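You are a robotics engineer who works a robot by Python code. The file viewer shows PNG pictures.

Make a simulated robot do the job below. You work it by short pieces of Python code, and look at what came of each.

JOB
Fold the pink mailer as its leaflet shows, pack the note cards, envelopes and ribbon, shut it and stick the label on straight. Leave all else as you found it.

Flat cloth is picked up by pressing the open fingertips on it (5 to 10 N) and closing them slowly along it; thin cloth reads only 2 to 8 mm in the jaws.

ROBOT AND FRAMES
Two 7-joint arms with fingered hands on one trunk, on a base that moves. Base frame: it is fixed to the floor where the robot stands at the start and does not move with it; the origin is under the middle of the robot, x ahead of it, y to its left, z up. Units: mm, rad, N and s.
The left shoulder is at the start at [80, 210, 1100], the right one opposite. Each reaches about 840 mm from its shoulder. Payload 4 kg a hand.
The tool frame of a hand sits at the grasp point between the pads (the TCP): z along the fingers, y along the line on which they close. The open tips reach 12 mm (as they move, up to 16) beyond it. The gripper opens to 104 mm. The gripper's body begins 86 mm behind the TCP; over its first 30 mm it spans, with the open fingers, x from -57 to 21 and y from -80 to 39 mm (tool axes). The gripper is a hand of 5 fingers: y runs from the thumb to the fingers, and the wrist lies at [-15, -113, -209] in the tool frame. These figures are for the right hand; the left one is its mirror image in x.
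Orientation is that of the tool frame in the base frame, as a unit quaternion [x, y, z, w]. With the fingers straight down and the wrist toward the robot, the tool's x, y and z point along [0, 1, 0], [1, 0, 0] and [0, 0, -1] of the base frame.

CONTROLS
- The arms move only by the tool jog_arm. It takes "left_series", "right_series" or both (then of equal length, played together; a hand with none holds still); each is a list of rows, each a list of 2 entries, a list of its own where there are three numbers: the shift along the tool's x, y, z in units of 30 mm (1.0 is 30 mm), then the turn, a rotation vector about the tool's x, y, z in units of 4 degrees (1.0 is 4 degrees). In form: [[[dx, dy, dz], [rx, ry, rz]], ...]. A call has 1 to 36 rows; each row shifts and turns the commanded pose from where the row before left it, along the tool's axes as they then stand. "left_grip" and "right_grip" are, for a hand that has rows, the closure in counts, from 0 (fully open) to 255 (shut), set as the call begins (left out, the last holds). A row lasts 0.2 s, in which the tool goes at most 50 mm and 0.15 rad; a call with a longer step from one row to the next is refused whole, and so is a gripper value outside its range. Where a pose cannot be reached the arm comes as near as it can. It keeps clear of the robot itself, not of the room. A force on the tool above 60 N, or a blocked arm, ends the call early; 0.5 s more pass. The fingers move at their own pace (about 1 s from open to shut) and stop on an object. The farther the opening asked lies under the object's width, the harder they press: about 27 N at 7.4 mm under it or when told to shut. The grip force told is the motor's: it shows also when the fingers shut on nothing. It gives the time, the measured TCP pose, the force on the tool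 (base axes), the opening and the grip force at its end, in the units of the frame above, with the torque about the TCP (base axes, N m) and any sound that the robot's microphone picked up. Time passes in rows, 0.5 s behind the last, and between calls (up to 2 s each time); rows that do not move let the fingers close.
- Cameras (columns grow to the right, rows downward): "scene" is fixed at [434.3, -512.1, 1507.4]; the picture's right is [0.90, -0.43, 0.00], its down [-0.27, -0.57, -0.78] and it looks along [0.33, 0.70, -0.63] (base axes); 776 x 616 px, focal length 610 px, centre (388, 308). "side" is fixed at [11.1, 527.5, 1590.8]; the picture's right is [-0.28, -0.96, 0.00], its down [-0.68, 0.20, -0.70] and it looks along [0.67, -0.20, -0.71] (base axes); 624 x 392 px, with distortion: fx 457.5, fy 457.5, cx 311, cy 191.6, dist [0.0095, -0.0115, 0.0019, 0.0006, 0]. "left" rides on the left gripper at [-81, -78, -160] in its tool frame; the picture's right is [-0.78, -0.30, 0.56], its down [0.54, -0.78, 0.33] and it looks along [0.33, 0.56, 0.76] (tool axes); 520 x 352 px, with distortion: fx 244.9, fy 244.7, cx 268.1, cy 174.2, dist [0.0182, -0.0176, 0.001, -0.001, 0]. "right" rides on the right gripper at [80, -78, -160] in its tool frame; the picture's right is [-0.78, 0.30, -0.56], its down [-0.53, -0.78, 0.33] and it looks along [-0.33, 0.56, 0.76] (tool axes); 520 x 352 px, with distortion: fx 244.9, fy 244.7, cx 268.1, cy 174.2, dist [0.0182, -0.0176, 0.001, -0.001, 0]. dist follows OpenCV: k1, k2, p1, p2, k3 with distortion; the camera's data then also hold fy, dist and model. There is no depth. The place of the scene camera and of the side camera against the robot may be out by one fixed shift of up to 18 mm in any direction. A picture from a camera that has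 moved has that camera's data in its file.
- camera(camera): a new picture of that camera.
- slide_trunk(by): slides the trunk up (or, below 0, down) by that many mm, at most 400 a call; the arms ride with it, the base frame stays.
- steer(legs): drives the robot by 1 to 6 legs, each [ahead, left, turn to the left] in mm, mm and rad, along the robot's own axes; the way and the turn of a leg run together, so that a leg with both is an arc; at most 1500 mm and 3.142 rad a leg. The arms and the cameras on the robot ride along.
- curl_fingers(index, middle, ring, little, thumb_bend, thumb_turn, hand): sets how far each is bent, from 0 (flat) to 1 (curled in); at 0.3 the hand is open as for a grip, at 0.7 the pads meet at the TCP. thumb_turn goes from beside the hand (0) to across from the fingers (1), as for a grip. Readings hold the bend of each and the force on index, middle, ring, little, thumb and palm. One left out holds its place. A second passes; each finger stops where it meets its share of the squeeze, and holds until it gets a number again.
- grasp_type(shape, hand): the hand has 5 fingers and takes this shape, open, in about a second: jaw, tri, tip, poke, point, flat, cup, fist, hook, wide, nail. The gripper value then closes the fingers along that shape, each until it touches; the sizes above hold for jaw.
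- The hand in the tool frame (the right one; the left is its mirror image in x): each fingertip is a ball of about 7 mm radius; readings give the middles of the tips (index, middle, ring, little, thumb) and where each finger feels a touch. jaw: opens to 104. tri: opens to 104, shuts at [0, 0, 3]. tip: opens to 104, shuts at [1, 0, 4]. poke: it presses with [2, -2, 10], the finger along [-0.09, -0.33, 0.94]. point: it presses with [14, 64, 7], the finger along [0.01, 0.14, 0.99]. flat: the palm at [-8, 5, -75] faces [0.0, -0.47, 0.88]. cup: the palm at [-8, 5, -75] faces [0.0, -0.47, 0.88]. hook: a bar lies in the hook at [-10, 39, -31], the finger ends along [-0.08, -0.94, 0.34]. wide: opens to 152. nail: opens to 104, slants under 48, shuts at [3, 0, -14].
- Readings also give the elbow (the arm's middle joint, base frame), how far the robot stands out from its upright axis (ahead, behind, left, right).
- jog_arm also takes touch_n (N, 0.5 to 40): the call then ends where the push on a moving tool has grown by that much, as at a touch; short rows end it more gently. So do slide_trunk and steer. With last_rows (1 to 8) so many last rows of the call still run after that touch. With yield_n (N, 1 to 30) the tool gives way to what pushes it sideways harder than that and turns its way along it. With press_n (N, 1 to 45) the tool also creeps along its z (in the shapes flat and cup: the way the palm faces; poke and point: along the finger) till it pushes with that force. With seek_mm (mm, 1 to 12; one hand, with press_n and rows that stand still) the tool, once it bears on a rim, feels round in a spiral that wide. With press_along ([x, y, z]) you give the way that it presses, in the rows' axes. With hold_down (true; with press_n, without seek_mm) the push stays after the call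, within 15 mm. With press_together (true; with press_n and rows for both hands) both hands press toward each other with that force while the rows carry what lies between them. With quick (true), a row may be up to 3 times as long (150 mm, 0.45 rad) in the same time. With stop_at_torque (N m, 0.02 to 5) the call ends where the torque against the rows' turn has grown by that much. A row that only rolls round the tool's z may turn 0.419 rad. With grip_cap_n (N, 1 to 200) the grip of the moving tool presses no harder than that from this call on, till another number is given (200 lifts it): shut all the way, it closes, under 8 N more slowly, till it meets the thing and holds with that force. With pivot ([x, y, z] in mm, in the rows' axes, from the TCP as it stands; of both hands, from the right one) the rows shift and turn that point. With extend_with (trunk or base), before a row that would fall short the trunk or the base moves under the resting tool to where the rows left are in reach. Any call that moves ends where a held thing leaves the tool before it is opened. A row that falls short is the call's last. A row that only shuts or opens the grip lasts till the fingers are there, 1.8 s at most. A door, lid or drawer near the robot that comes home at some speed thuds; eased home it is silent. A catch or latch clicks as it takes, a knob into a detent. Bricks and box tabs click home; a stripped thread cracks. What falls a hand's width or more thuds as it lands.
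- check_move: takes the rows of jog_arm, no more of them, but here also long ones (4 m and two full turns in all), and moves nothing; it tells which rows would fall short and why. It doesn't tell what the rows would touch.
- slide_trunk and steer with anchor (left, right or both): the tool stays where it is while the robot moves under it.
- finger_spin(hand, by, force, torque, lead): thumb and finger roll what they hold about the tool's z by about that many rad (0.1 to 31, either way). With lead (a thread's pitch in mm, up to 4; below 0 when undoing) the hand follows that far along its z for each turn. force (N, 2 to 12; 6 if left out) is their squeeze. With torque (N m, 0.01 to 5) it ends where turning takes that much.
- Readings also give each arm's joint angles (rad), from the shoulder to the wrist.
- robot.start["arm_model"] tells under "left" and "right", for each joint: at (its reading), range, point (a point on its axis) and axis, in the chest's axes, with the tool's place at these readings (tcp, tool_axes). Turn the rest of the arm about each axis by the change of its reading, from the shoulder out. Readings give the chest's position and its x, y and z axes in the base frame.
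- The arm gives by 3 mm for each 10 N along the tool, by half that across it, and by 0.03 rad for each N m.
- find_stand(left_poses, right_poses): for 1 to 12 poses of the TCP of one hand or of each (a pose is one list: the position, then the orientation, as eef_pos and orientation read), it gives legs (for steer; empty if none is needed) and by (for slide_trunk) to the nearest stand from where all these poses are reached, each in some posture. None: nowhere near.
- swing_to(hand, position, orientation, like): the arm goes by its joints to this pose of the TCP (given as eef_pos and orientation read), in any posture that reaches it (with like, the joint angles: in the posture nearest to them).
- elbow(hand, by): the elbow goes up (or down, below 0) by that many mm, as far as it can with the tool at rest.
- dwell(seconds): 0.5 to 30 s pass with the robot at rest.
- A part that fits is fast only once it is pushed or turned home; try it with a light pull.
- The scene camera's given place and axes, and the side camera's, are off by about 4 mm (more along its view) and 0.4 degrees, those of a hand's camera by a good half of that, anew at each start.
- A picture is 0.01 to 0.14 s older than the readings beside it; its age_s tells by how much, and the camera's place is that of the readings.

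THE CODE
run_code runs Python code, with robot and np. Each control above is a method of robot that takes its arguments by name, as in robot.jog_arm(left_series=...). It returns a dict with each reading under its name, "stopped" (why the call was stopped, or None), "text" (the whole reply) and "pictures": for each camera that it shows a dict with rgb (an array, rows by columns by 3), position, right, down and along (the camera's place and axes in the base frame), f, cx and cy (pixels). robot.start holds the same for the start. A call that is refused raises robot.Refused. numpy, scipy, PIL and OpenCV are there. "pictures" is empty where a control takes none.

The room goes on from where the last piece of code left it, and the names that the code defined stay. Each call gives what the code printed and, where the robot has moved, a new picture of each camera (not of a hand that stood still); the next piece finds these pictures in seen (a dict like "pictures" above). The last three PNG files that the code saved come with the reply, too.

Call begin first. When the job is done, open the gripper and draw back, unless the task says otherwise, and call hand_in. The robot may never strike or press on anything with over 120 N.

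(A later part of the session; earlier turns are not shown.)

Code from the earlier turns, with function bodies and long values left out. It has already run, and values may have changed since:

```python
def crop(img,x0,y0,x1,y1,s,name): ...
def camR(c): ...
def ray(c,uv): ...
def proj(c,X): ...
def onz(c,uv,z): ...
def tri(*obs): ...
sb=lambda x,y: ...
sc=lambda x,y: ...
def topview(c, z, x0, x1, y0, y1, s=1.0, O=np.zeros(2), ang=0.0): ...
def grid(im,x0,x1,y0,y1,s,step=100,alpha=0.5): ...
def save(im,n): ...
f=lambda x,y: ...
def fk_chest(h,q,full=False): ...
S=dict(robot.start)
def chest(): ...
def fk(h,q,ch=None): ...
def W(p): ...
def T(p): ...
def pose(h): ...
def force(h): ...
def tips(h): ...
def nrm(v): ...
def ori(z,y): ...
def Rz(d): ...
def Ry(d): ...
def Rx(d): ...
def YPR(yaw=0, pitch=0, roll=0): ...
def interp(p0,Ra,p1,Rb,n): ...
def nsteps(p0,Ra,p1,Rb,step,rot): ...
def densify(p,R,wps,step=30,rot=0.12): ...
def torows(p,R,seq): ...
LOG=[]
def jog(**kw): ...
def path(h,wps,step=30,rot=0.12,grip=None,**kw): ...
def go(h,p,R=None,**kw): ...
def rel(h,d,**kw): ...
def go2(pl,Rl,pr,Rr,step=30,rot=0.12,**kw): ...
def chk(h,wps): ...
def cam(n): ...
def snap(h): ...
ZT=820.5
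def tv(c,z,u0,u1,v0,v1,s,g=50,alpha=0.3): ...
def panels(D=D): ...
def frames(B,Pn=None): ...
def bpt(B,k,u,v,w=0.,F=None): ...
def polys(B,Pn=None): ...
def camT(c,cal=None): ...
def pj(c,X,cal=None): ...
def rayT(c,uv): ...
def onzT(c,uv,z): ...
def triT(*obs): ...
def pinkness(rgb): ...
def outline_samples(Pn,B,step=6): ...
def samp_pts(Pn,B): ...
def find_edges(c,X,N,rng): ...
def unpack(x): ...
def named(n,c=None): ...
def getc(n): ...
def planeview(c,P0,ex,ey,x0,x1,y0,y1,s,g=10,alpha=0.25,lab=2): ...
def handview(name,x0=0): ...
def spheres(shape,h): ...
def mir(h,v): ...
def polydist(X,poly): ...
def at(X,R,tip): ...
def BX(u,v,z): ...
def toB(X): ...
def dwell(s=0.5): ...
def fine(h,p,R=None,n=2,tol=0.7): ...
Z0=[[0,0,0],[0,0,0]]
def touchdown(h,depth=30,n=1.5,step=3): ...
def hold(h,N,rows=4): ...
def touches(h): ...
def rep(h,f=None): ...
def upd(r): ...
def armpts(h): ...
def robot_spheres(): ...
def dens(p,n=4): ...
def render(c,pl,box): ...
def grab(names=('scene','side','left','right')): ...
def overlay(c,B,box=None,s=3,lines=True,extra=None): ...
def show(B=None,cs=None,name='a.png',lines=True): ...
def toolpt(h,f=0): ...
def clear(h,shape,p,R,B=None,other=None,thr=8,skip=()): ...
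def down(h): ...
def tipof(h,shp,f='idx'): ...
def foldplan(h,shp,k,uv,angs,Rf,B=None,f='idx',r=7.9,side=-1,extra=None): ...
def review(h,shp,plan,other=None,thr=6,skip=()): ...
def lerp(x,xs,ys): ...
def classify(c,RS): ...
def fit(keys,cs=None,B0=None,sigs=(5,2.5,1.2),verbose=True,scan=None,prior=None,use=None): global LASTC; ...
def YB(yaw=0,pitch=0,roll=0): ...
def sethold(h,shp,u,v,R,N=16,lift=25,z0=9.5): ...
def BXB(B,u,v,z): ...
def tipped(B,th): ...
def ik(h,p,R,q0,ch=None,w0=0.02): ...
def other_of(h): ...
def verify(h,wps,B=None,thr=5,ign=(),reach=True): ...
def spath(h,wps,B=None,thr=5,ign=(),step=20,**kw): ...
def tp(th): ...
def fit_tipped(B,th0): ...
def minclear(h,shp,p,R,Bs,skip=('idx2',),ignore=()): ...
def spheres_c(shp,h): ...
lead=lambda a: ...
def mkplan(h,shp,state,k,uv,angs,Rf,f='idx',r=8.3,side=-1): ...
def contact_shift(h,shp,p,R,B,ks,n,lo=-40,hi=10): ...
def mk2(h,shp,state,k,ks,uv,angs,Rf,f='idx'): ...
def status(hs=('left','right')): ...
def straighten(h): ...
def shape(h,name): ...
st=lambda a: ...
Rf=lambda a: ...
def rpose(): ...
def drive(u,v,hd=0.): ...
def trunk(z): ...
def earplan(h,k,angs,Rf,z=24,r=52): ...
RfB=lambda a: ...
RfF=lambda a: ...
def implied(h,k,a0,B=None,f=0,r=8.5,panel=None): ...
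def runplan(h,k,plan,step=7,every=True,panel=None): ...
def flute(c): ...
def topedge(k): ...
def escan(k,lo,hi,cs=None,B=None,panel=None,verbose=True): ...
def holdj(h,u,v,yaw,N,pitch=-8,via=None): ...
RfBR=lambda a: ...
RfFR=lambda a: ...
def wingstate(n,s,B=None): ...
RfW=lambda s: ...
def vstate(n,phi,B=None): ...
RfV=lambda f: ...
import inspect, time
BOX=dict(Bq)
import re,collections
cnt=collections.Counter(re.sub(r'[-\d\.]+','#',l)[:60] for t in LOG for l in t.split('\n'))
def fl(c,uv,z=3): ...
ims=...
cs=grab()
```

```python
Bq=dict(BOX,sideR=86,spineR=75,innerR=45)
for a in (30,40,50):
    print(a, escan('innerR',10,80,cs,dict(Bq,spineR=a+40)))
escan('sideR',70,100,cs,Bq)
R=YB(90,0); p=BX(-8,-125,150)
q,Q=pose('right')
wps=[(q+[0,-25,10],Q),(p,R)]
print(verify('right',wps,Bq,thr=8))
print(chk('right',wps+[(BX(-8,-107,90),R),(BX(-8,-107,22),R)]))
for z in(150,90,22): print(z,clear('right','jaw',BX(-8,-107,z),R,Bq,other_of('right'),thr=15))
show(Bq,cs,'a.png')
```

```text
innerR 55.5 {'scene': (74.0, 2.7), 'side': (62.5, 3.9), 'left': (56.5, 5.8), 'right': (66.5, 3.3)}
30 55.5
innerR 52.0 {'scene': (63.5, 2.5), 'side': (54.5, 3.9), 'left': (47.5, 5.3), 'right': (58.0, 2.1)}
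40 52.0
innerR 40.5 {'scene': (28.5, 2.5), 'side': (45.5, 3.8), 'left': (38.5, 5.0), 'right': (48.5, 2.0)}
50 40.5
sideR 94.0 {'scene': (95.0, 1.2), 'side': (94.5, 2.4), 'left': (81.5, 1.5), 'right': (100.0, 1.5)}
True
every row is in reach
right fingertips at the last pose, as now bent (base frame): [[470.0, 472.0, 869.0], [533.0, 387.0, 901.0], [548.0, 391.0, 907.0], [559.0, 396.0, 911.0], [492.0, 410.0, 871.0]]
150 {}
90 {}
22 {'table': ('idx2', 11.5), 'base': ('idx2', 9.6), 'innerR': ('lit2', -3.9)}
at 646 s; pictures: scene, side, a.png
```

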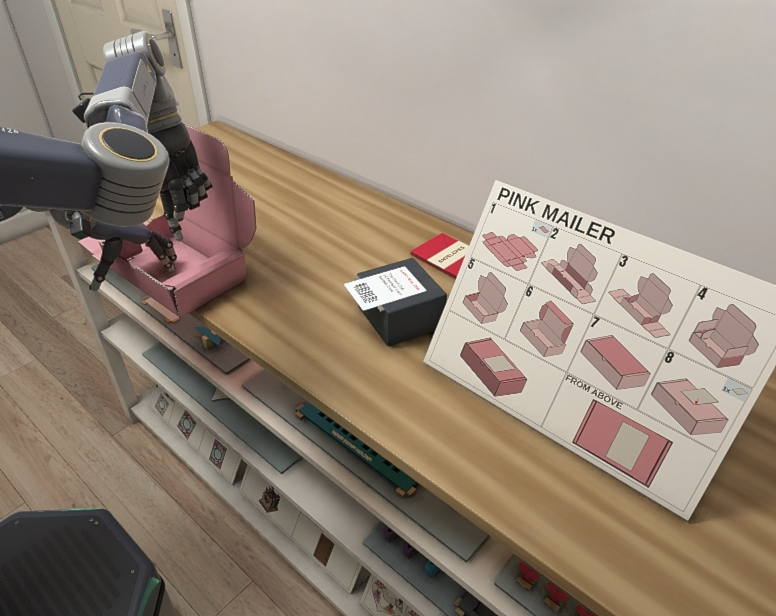

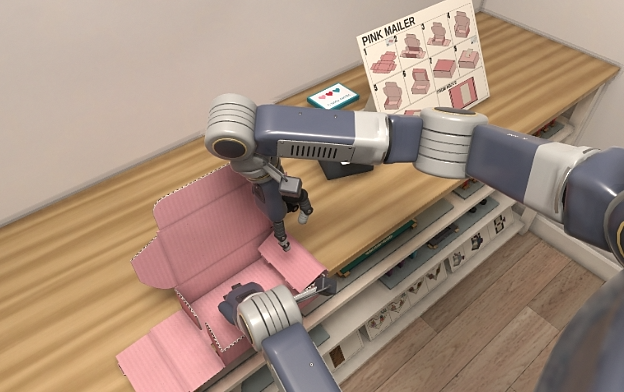

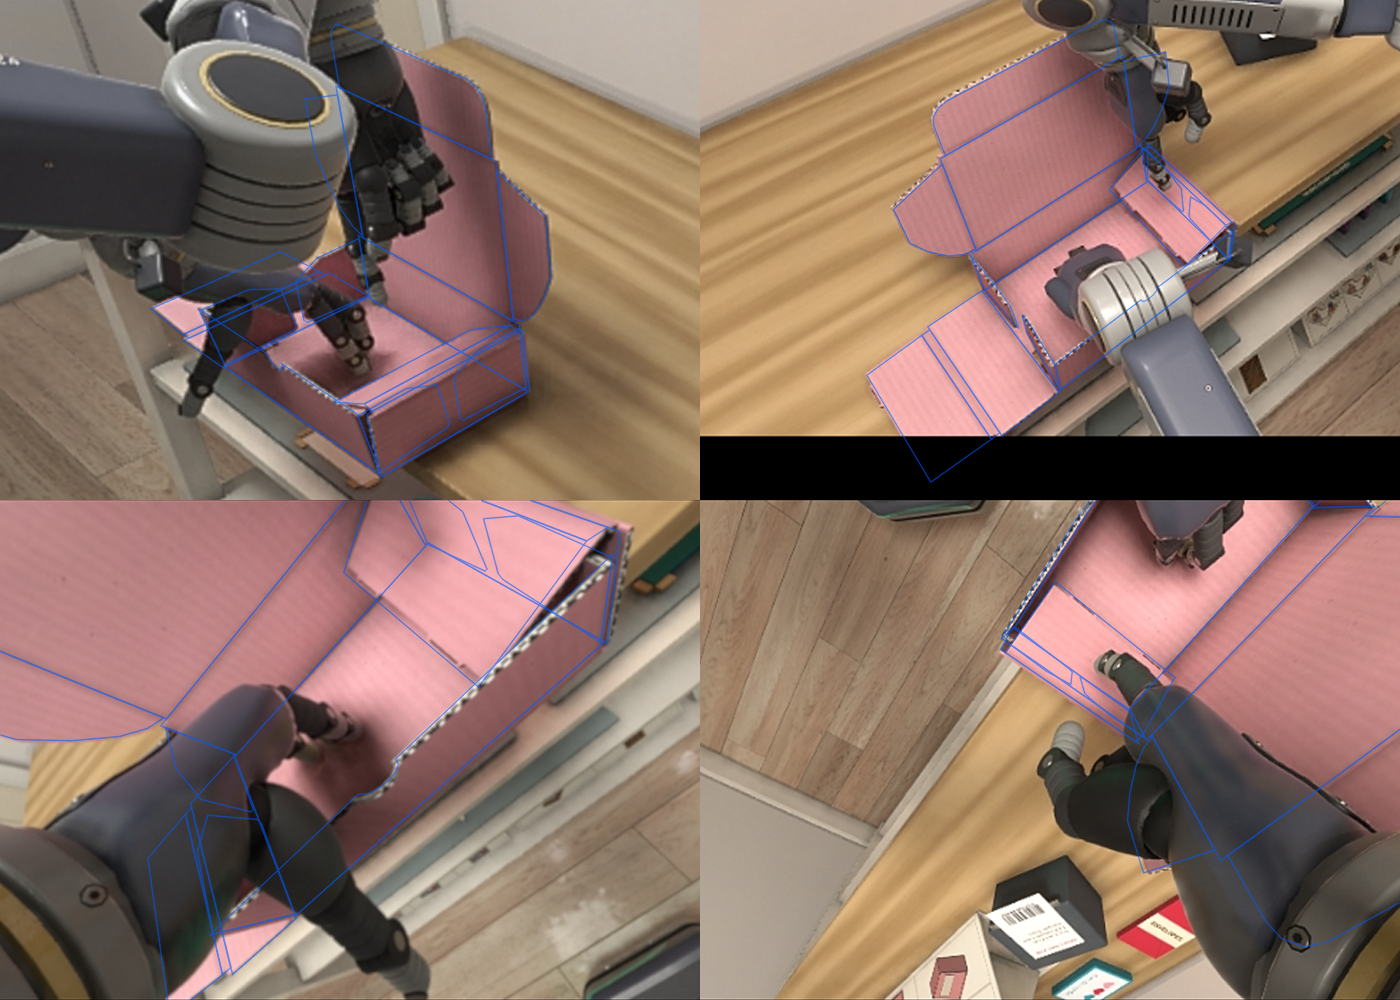

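```python
BOX=dict(Bq)
path('right',wps,step=20)
shape('right','jaw'); dwell(1)
jog(right_series=[Z0]*4,right_grip=100)
print(S['right_gripper_width'],S['right_fingertips'])
go('right',BX(-8,-107,75),R,step=15); rep('right')
for z in(55,45,36,28):
    go('right',BX(-8,-107,z),R,step=5); rep('right')
cs=grab(); LASTC=cs; show(vstate('R',60),cs,'a.png')
```

```text
64.4 [[6.2, 39.1, 4.4], [-11.4, 38.3, 3.6], [-26.8, 40.1, 0.0], [-43.1, 41.3, -11.9], [0.4, -40.0, 2.7]]
right idx [-15.7 -68.3  69.3] thb [  -9.9 -147.4   71. ] F [0.1 0.1 0.6] ff [0.1, 0.0, 0.1, 0.0, 0.0, 0.0] touch None
right idx [-14.1 -68.1  53.5] thb [  -8.3 -147.2   55.2] F [-0.   0.8  0.6] ff [0.0, 1.1, 0.0, 0.1, 0.0, 0.1] touch [None, [-8.6, 38.5, 12.0], None, None, None]
right idx [-14.  -68.1  40.2] thb [  -8.4 -147.2   41.5] F [1.  0.9 1.2] ff [0.7, 0.4, 0.0, 0.1, 0.0, 0.0] touch [[6.1, 34.2, 8.8], [-10.8, 34.3, 9.4], None, None, None]
right idx [-12.5 -67.1  32. ] thb [  -6.7 -146.2   33.8] F [0.1 1.1 1. ] ff [0.6, 0.1, 0.0, 0.0, 0.1, 0.0] touch [[5.8, 34.1, 7.5], None, None, None, None]
right idx [-16.3 -67.4  21.3] thb [  -9.7 -146.4   22.5] F [0.3 0.4 1.9] ff [0.5, 0.3, 0.0, 0.0, 0.0, 0.0] touch [[6.9, 33.9, 7.8], None, None, None, None]
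at 660 s; pictures: scene, right, side, a.png
```

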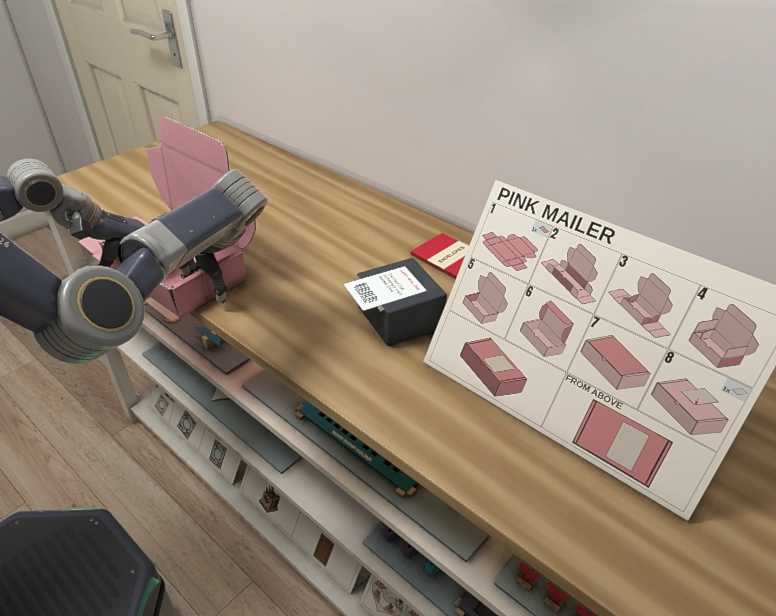

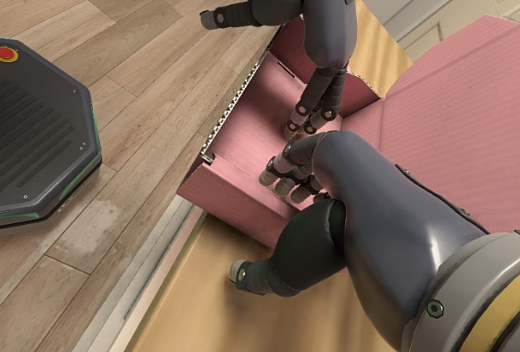

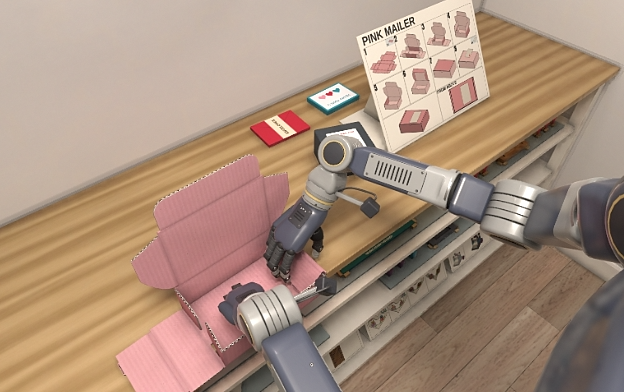

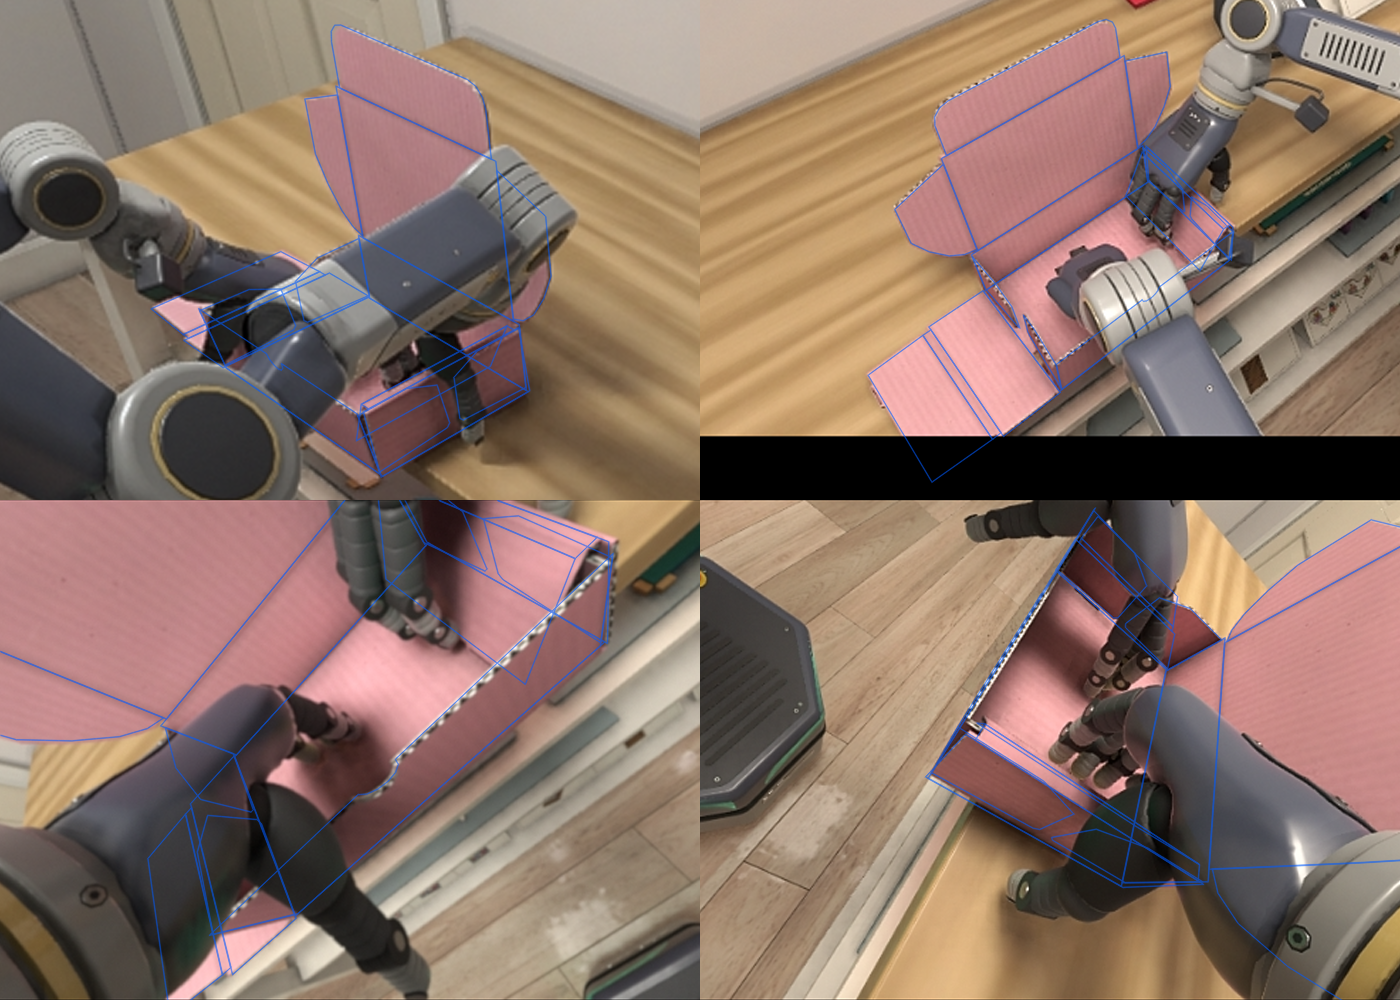

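```python
go('right',BX(-8,-107,24),R,step=5); rep('right')
for g in(135,165,190,210):
    r=jog(right_series=[Z0]*3,right_grip=g,grip_cap_n=20); print(g,S['right_gripper_width'],S['right_finger_force']); rep('right')
print([l for l in r['text'].split('\n') if not l.startswith(('left','right'))])
cs=grab(); LASTC=cs; show(vstate('R',85),cs,'a.png')
```

```text
right idx [-14.4 -67.8  20.9] thb [  -8.7 -146.3   22.2] F [ 0.2 -0.1  1.1] ff [0.2, 0.4, 0.1, 0.1, 0.0, 0.0] touch [None, [-10.0, 33.4, 8.1], None, None, None]
135 49.8 0.0
right idx [-14.3 -74.2  20.6] thb [  -7.3 -137.5   21.2] F [ 0.4  1.  -1. ] ff [0.9, 0.3, 0.1, 0.1, 0.0, 0.0] touch [[5.5, 26.8, 7.2], None, None, None, None]
165 36.5 0.0
right idx [-14.3 -80.3  20.7] thb [  -8.4 -131.3   21.3] F [ 0.4  0.3 -0.2] ff [0.7, 0.7, 0.0, 0.1, 0.1, 0.0] touch [[6.2, 19.6, 6.1], [-10.6, 20.0, 6.4], None, None, None]
190 24.7 2.6
right idx [-14.7 -87.3  21.6] thb [  -8.2 -120.6   23.3] F [ 0.3  0.4 -0.3] ff [0.8, 0.2, 0.0, 0.0, 0.3, 0.0] touch [[6.4, 13.8, 5.0], None, None, None, None]
STOPPED stopped in row 1 (right hand): the held thing left the tool; the commanded pose is now the measured one
210 19.9 19.3
right idx [-13.3 -92.   22.4] thb [  -8.2 -117.9   24.3] F [ 0.5 -0.4  1.5] ff [7.5, 3.1, 0.3, 0.1, 12.7, 0.0] touch [[5.3, 11.8, 3.4], [-11.2, 9.7, 4.1], [-27.5, 10.8, 0.1], None, [0.7, -5.0, 1.2]]
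['t: 666.8', 'trunk travel left (down, up): [-661.0, 179.0]', 'robot x, y, heading: [10.7, 297.9, 0.393]', 'stands out: [570.0, 270.0, 280.0, 403.0]', 'chest position: [9.9, 296.4, 1285.8]', 'chest axes: [[0.9253, 0.3794, 0.0006], [-0.3794, 0.9253, 0.0013], [-0.0001, -0.0014, 1.0]]', 'stopped in row 1 (right hand): the held thing left the tool; the commanded pose is now the measured one']
at 667 s; pictures: scene, right, side, a.png
```

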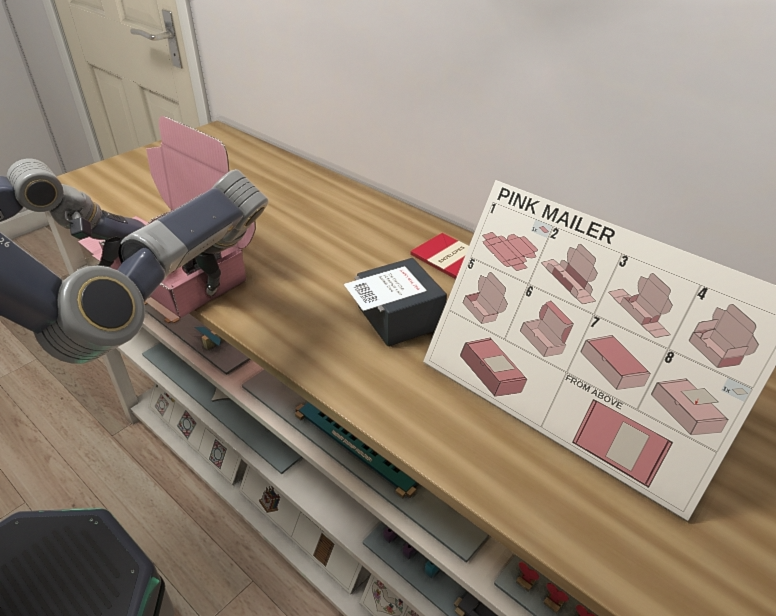

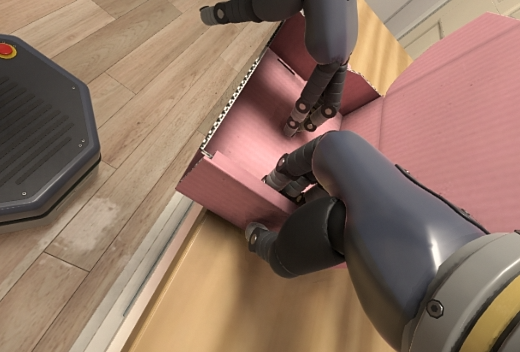

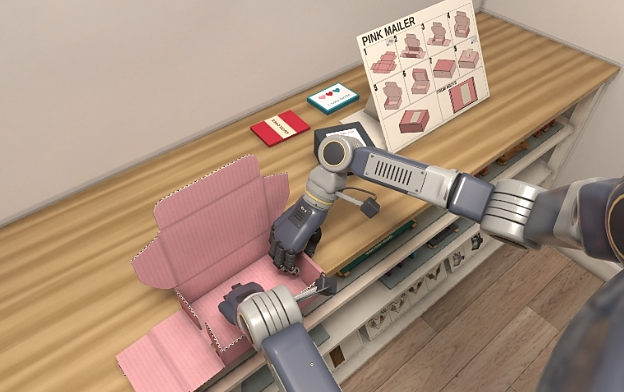

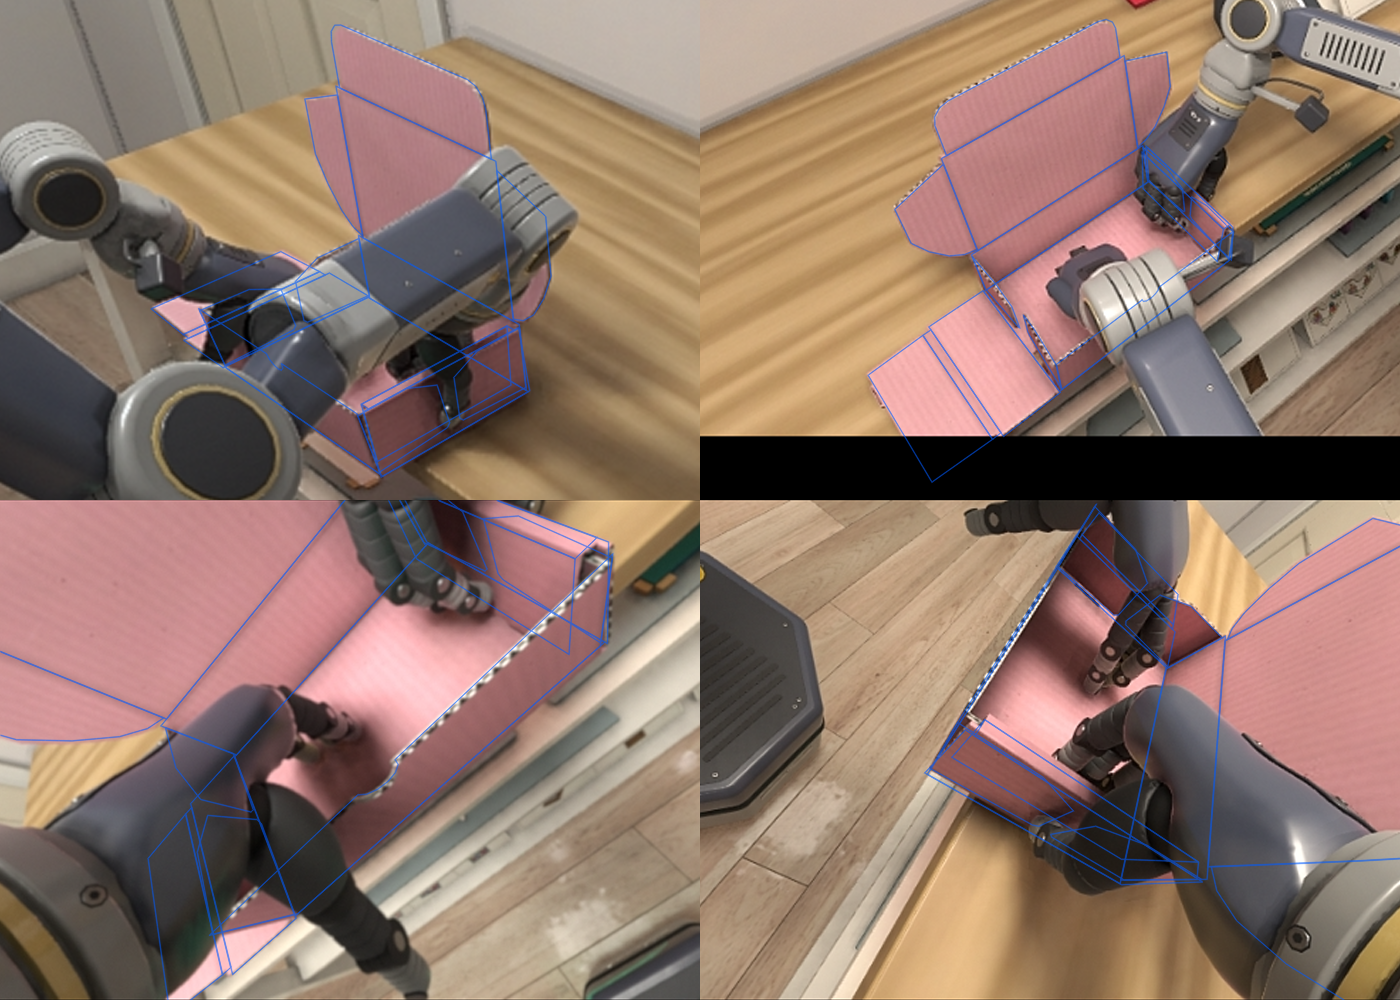

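```python
r=jog(right_series=[Z0]*5,right_grip=255,grip_cap_n=200); print(S['right_gripper_width'],S['right_finger_force']); rep('right')
print([l for l in r['text'].split('\n') if not l.startswith(('left','right'))])
dwell(1); rep('right'); print(S['right_fingertips'],S['right_bend'])
cs=grab(); LASTC=cs
ims=[planeview(c,BX(0,0,3),Rz(BOX['yaw'])@[0,-1,0],Rz(BOX['yaw'])@[-1,0,0],60,140,-85,85,5) for c in (cs[2],cs[1])]
ims.append(planeview(cs[3],BX(0,0,3),Rz(BOX['yaw'])@[0,-1,0],Rz(BOX['yaw'])@[-1,0,0],-140,-60,-85,85,5))
save(np.hstack(ims),'a.png'); crop(cs[2]['rgb'],280,0,470,130,6,'b.png')
```

```text
12.6 26.7
right idx [-12.6 -94.8  21.7] thb [  -7.5 -113.9   24.8] F [ 0.4 -3.1  0.5] ff [10.2, 5.0, 1.4, 0.3, 20.5, 0.0] touch [[4.2, 6.6, 3.0], [-10.0, 6.9, 3.1], [-26.4, 6.4, -0.7], None, [1.1, -2.0, -0.3]]
['t: 668.3', 'trunk travel left (down, up): [-661.0, 179.0]', 'robot x, y, heading: [10.7, 297.9, 0.393]', 'stands out: [571.0, 270.0, 280.0, 403.0]', 'chest position: [10.2, 296.1, 1285.8]', 'chest axes: [[0.9252, 0.3794, 0.0005], [-0.3794, 0.9252, 0.0016], [0.0001, -0.0017, 1.0]]']
right idx [-12.6 -94.9  21.8] thb [  -7.4 -113.9   24.9] F [-0.4 -3.1 -0.2] ff [10.3, 4.9, 1.3, 0.3, 20.5, 0.0] touch [[5.2, 6.7, 2.9], [-10.9, 6.9, 2.5], [-26.7, 6.9, -0.9], None, [-0.2, -1.9, 0.0]]
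[[5.5, 12.6, 3.2], [-11.1, 12.4, 3.0], [-28.6, 13.1, -2.2], [-43.3, 12.3, -11.8], [0.4, -6.5, 0.2]] [0.68, 0.67, 0.67, 0.68, 0.66, 1.0]
at 669 s; pictures: scene, right, side, a.png, b.png
```

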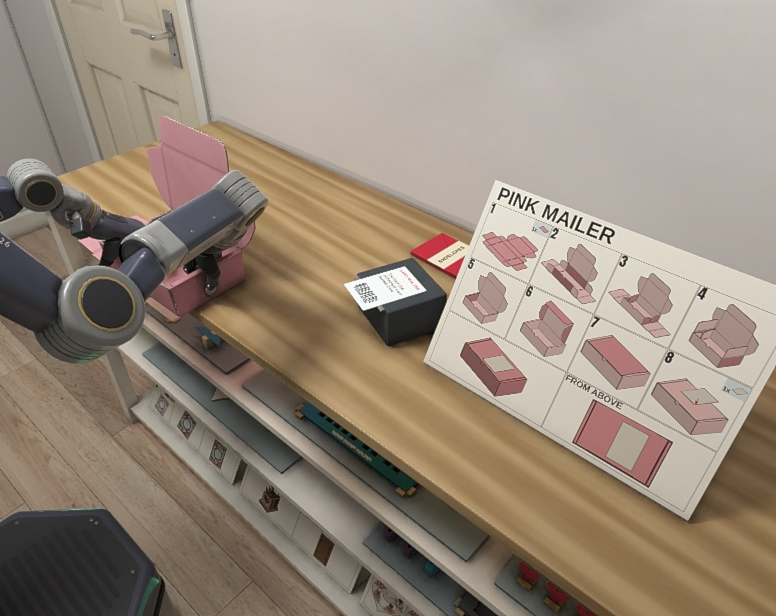

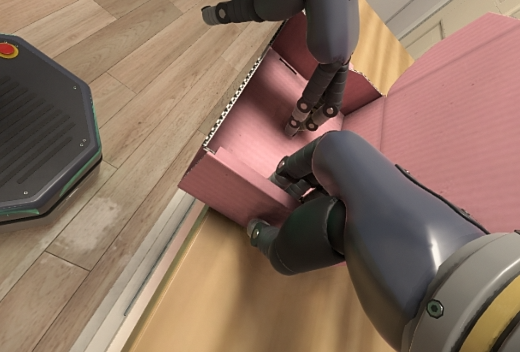

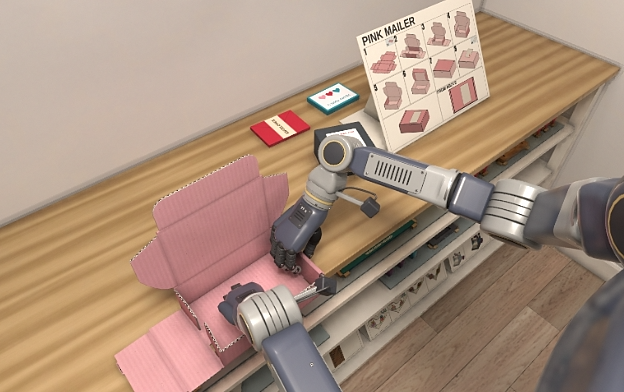

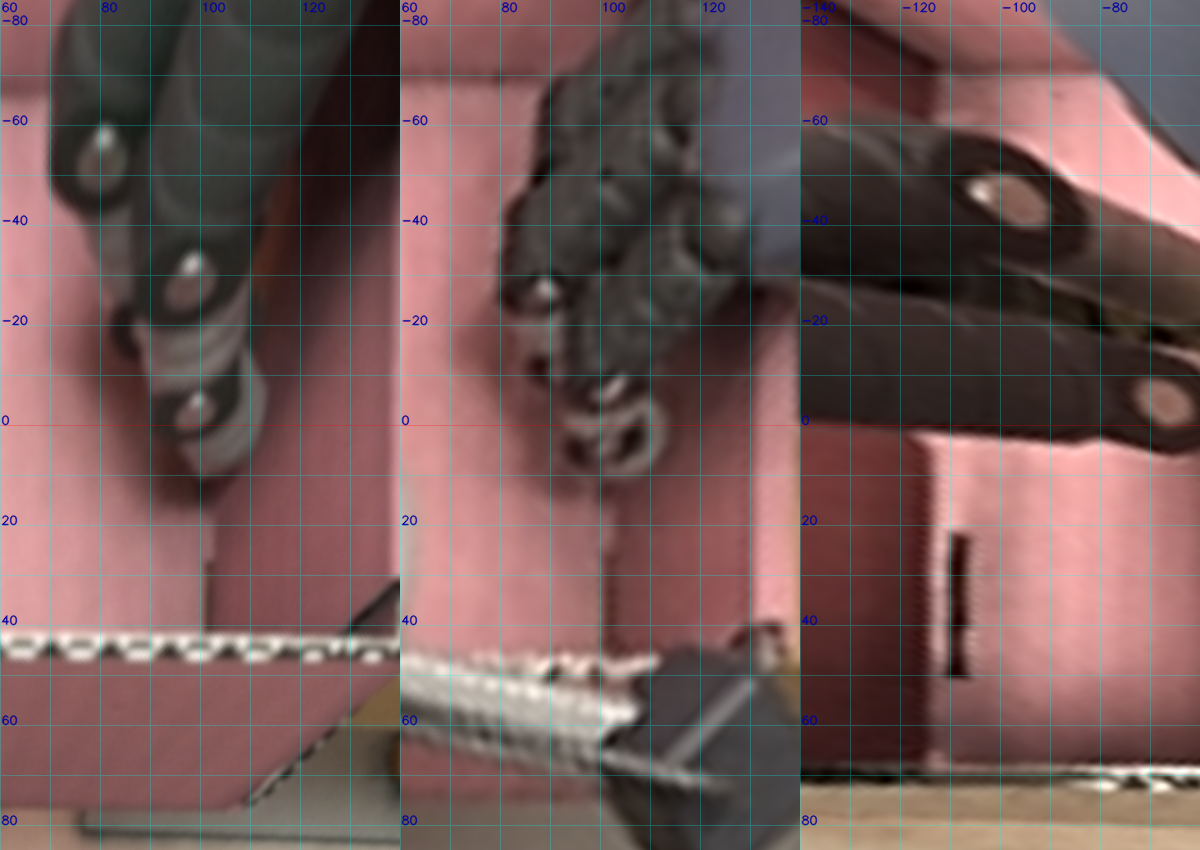

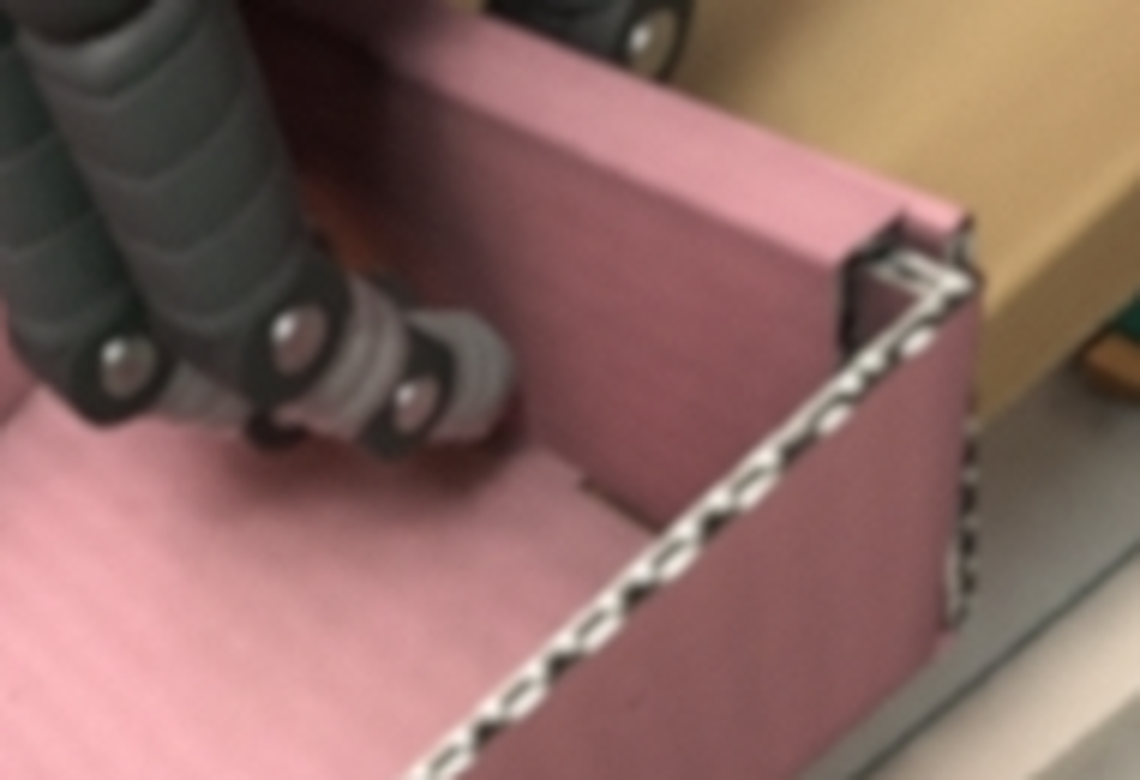

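```python
for g in(205,160,110):
    r=jog(right_series=[Z0]*4,right_grip=g); print(g,S['right_gripper_width'],S['right_finger_force']); rep('right')
    print([l for l in r['text'].split('\n') if not l.startswith(('left','right','t:','trunk','robot','stands','chest'))])
cs=grab(); LASTC=cs
ims=[planeview(c,BX(0,0,3),Rz(BOX['yaw'])@[0,-1,0],Rz(BOX['yaw'])@[-1,0,0],60,140,-85,85,5) for c in (cs[2],cs[1])]
save(np.hstack(ims),'a.png'); crop(cs[2]['rgb'],280,0,470,130,6,'b.png')
```

```text
205 19.8 0.1
right idx [-13.2 -94.3  21.7] thb [  -8.5 -118.4   23.6] F [ 0.2 -0.9 -0.3] ff [0.2, 0.1, 0.0, 0.1, 0.9, 0.0] touch [None, None, None, None, [-0.1, -4.6, 1.1]]
[]
160 39.5 0.0
right idx [-14.4 -81.   20.5] thb [  -7.5 -135.    21.8] F [ 0.6 -0.4 -0.1] ff [0.1, 0.0, 0.0, 0.1, 0.0, 0.2] touch None
[]
110 58.2 0.0
right idx [-14.  -71.6  20. ] thb [  -7.1 -145.3   22.4] F [-1.  -0.5  0. ] ff [0.1, 0.0, 0.1, 0.1, 0.0, 0.0] touch None
[]
at 674 s; pictures: scene, right, side, a.png, b.png
```

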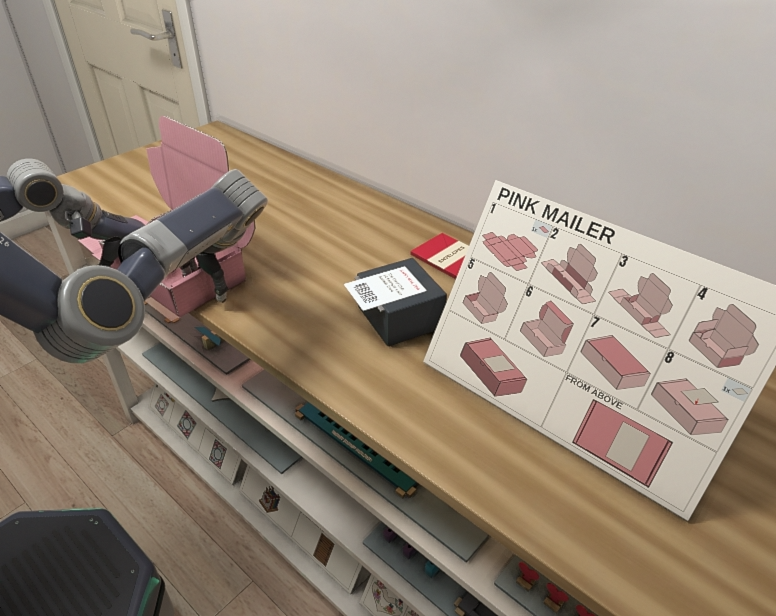

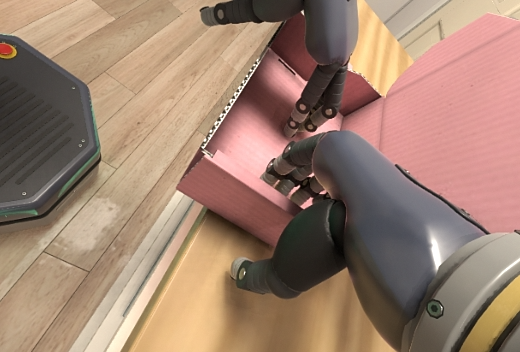

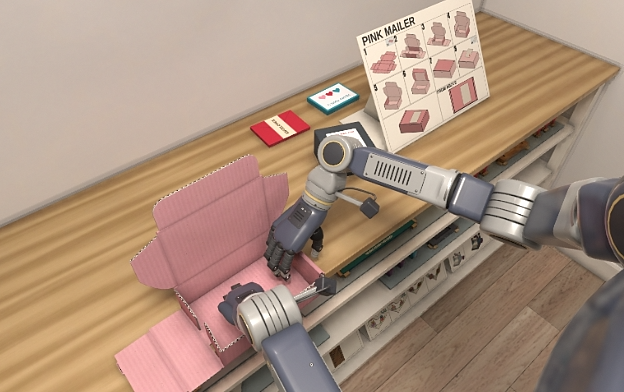

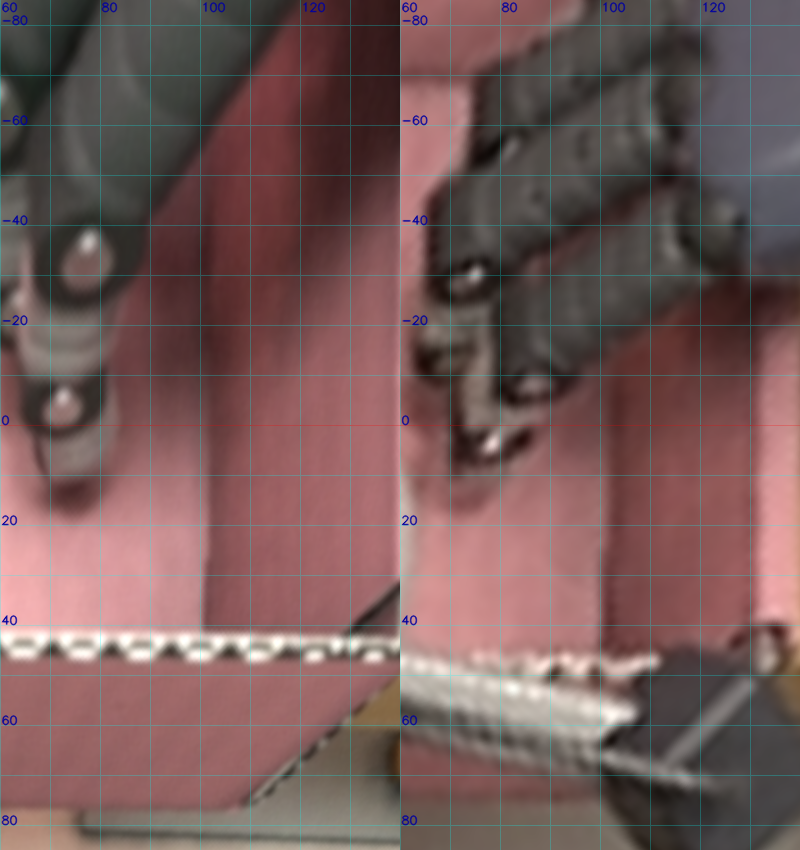

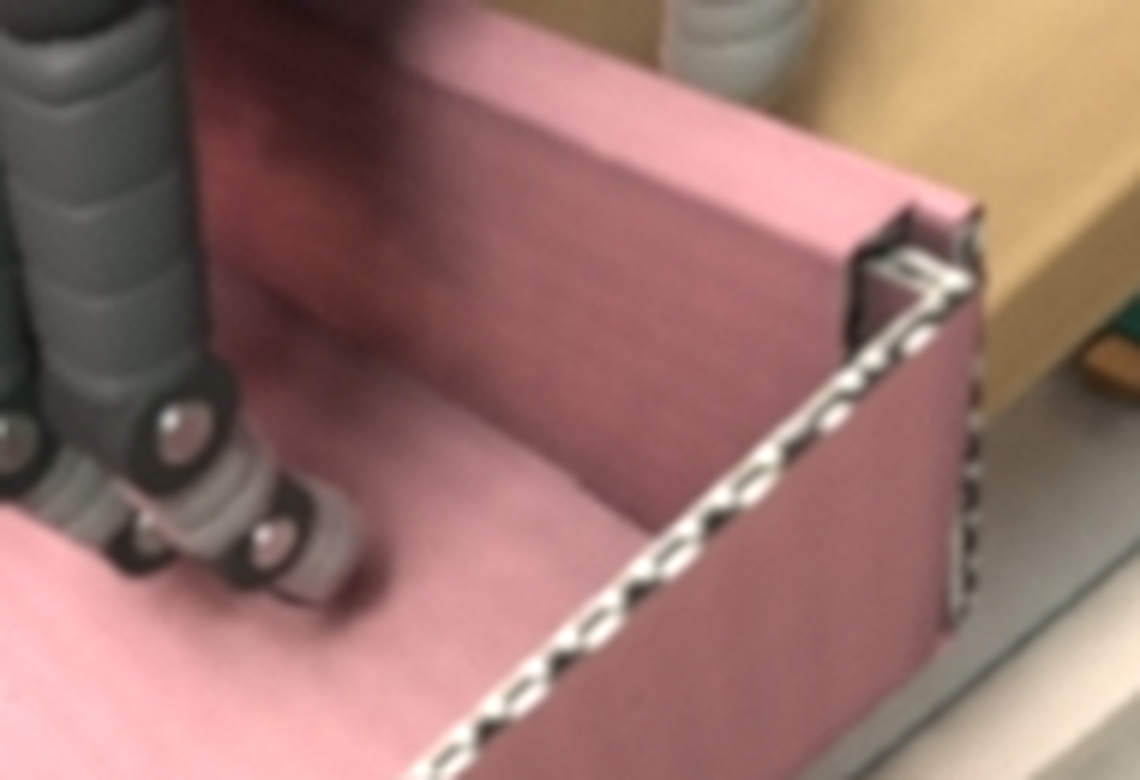

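```python
BOX=vstate('R',90)
go('right',BX(-8,-107,110),R,step=15)
go('right',BX(-30,-170,170),YB(60,0),step=25)
rel('left',[0,0,8],step=4); rep('left')
rel('left',[0,0,90],step=15); 
q,Q=pose('left'); go('left',q+[-40,150,60],Q,step=25)
cs=grab()
Bq=fit(['u','v','yaw','back','front'],cs,BOX)
for k,lo,hi in(('front',70,100),('earFL',70,120),('earBL',70,120)): escan(k,lo,hi,cs,Bq)
show(Bq,cs,'a.png')
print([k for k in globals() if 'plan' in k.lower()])
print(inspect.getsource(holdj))
```

```text
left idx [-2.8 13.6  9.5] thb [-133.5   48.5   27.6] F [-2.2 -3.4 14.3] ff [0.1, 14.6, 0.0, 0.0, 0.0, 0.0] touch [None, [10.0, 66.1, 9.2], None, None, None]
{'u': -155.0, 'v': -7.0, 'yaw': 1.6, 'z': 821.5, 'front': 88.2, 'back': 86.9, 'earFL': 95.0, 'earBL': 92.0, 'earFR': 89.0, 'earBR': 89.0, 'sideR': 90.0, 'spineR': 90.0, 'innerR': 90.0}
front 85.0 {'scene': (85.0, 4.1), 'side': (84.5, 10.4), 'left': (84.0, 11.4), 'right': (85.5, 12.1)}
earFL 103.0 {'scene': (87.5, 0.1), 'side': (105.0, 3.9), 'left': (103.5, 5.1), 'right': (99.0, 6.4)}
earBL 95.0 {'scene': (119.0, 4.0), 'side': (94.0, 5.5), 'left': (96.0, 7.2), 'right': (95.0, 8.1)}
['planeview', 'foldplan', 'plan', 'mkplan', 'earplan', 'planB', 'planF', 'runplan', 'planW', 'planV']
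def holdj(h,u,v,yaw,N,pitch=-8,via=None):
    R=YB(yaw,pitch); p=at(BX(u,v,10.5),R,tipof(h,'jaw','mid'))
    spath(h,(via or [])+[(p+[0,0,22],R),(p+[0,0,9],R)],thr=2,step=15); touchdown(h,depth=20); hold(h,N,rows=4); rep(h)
at 681 s; pictures: scene, right, left, side, a.png
```

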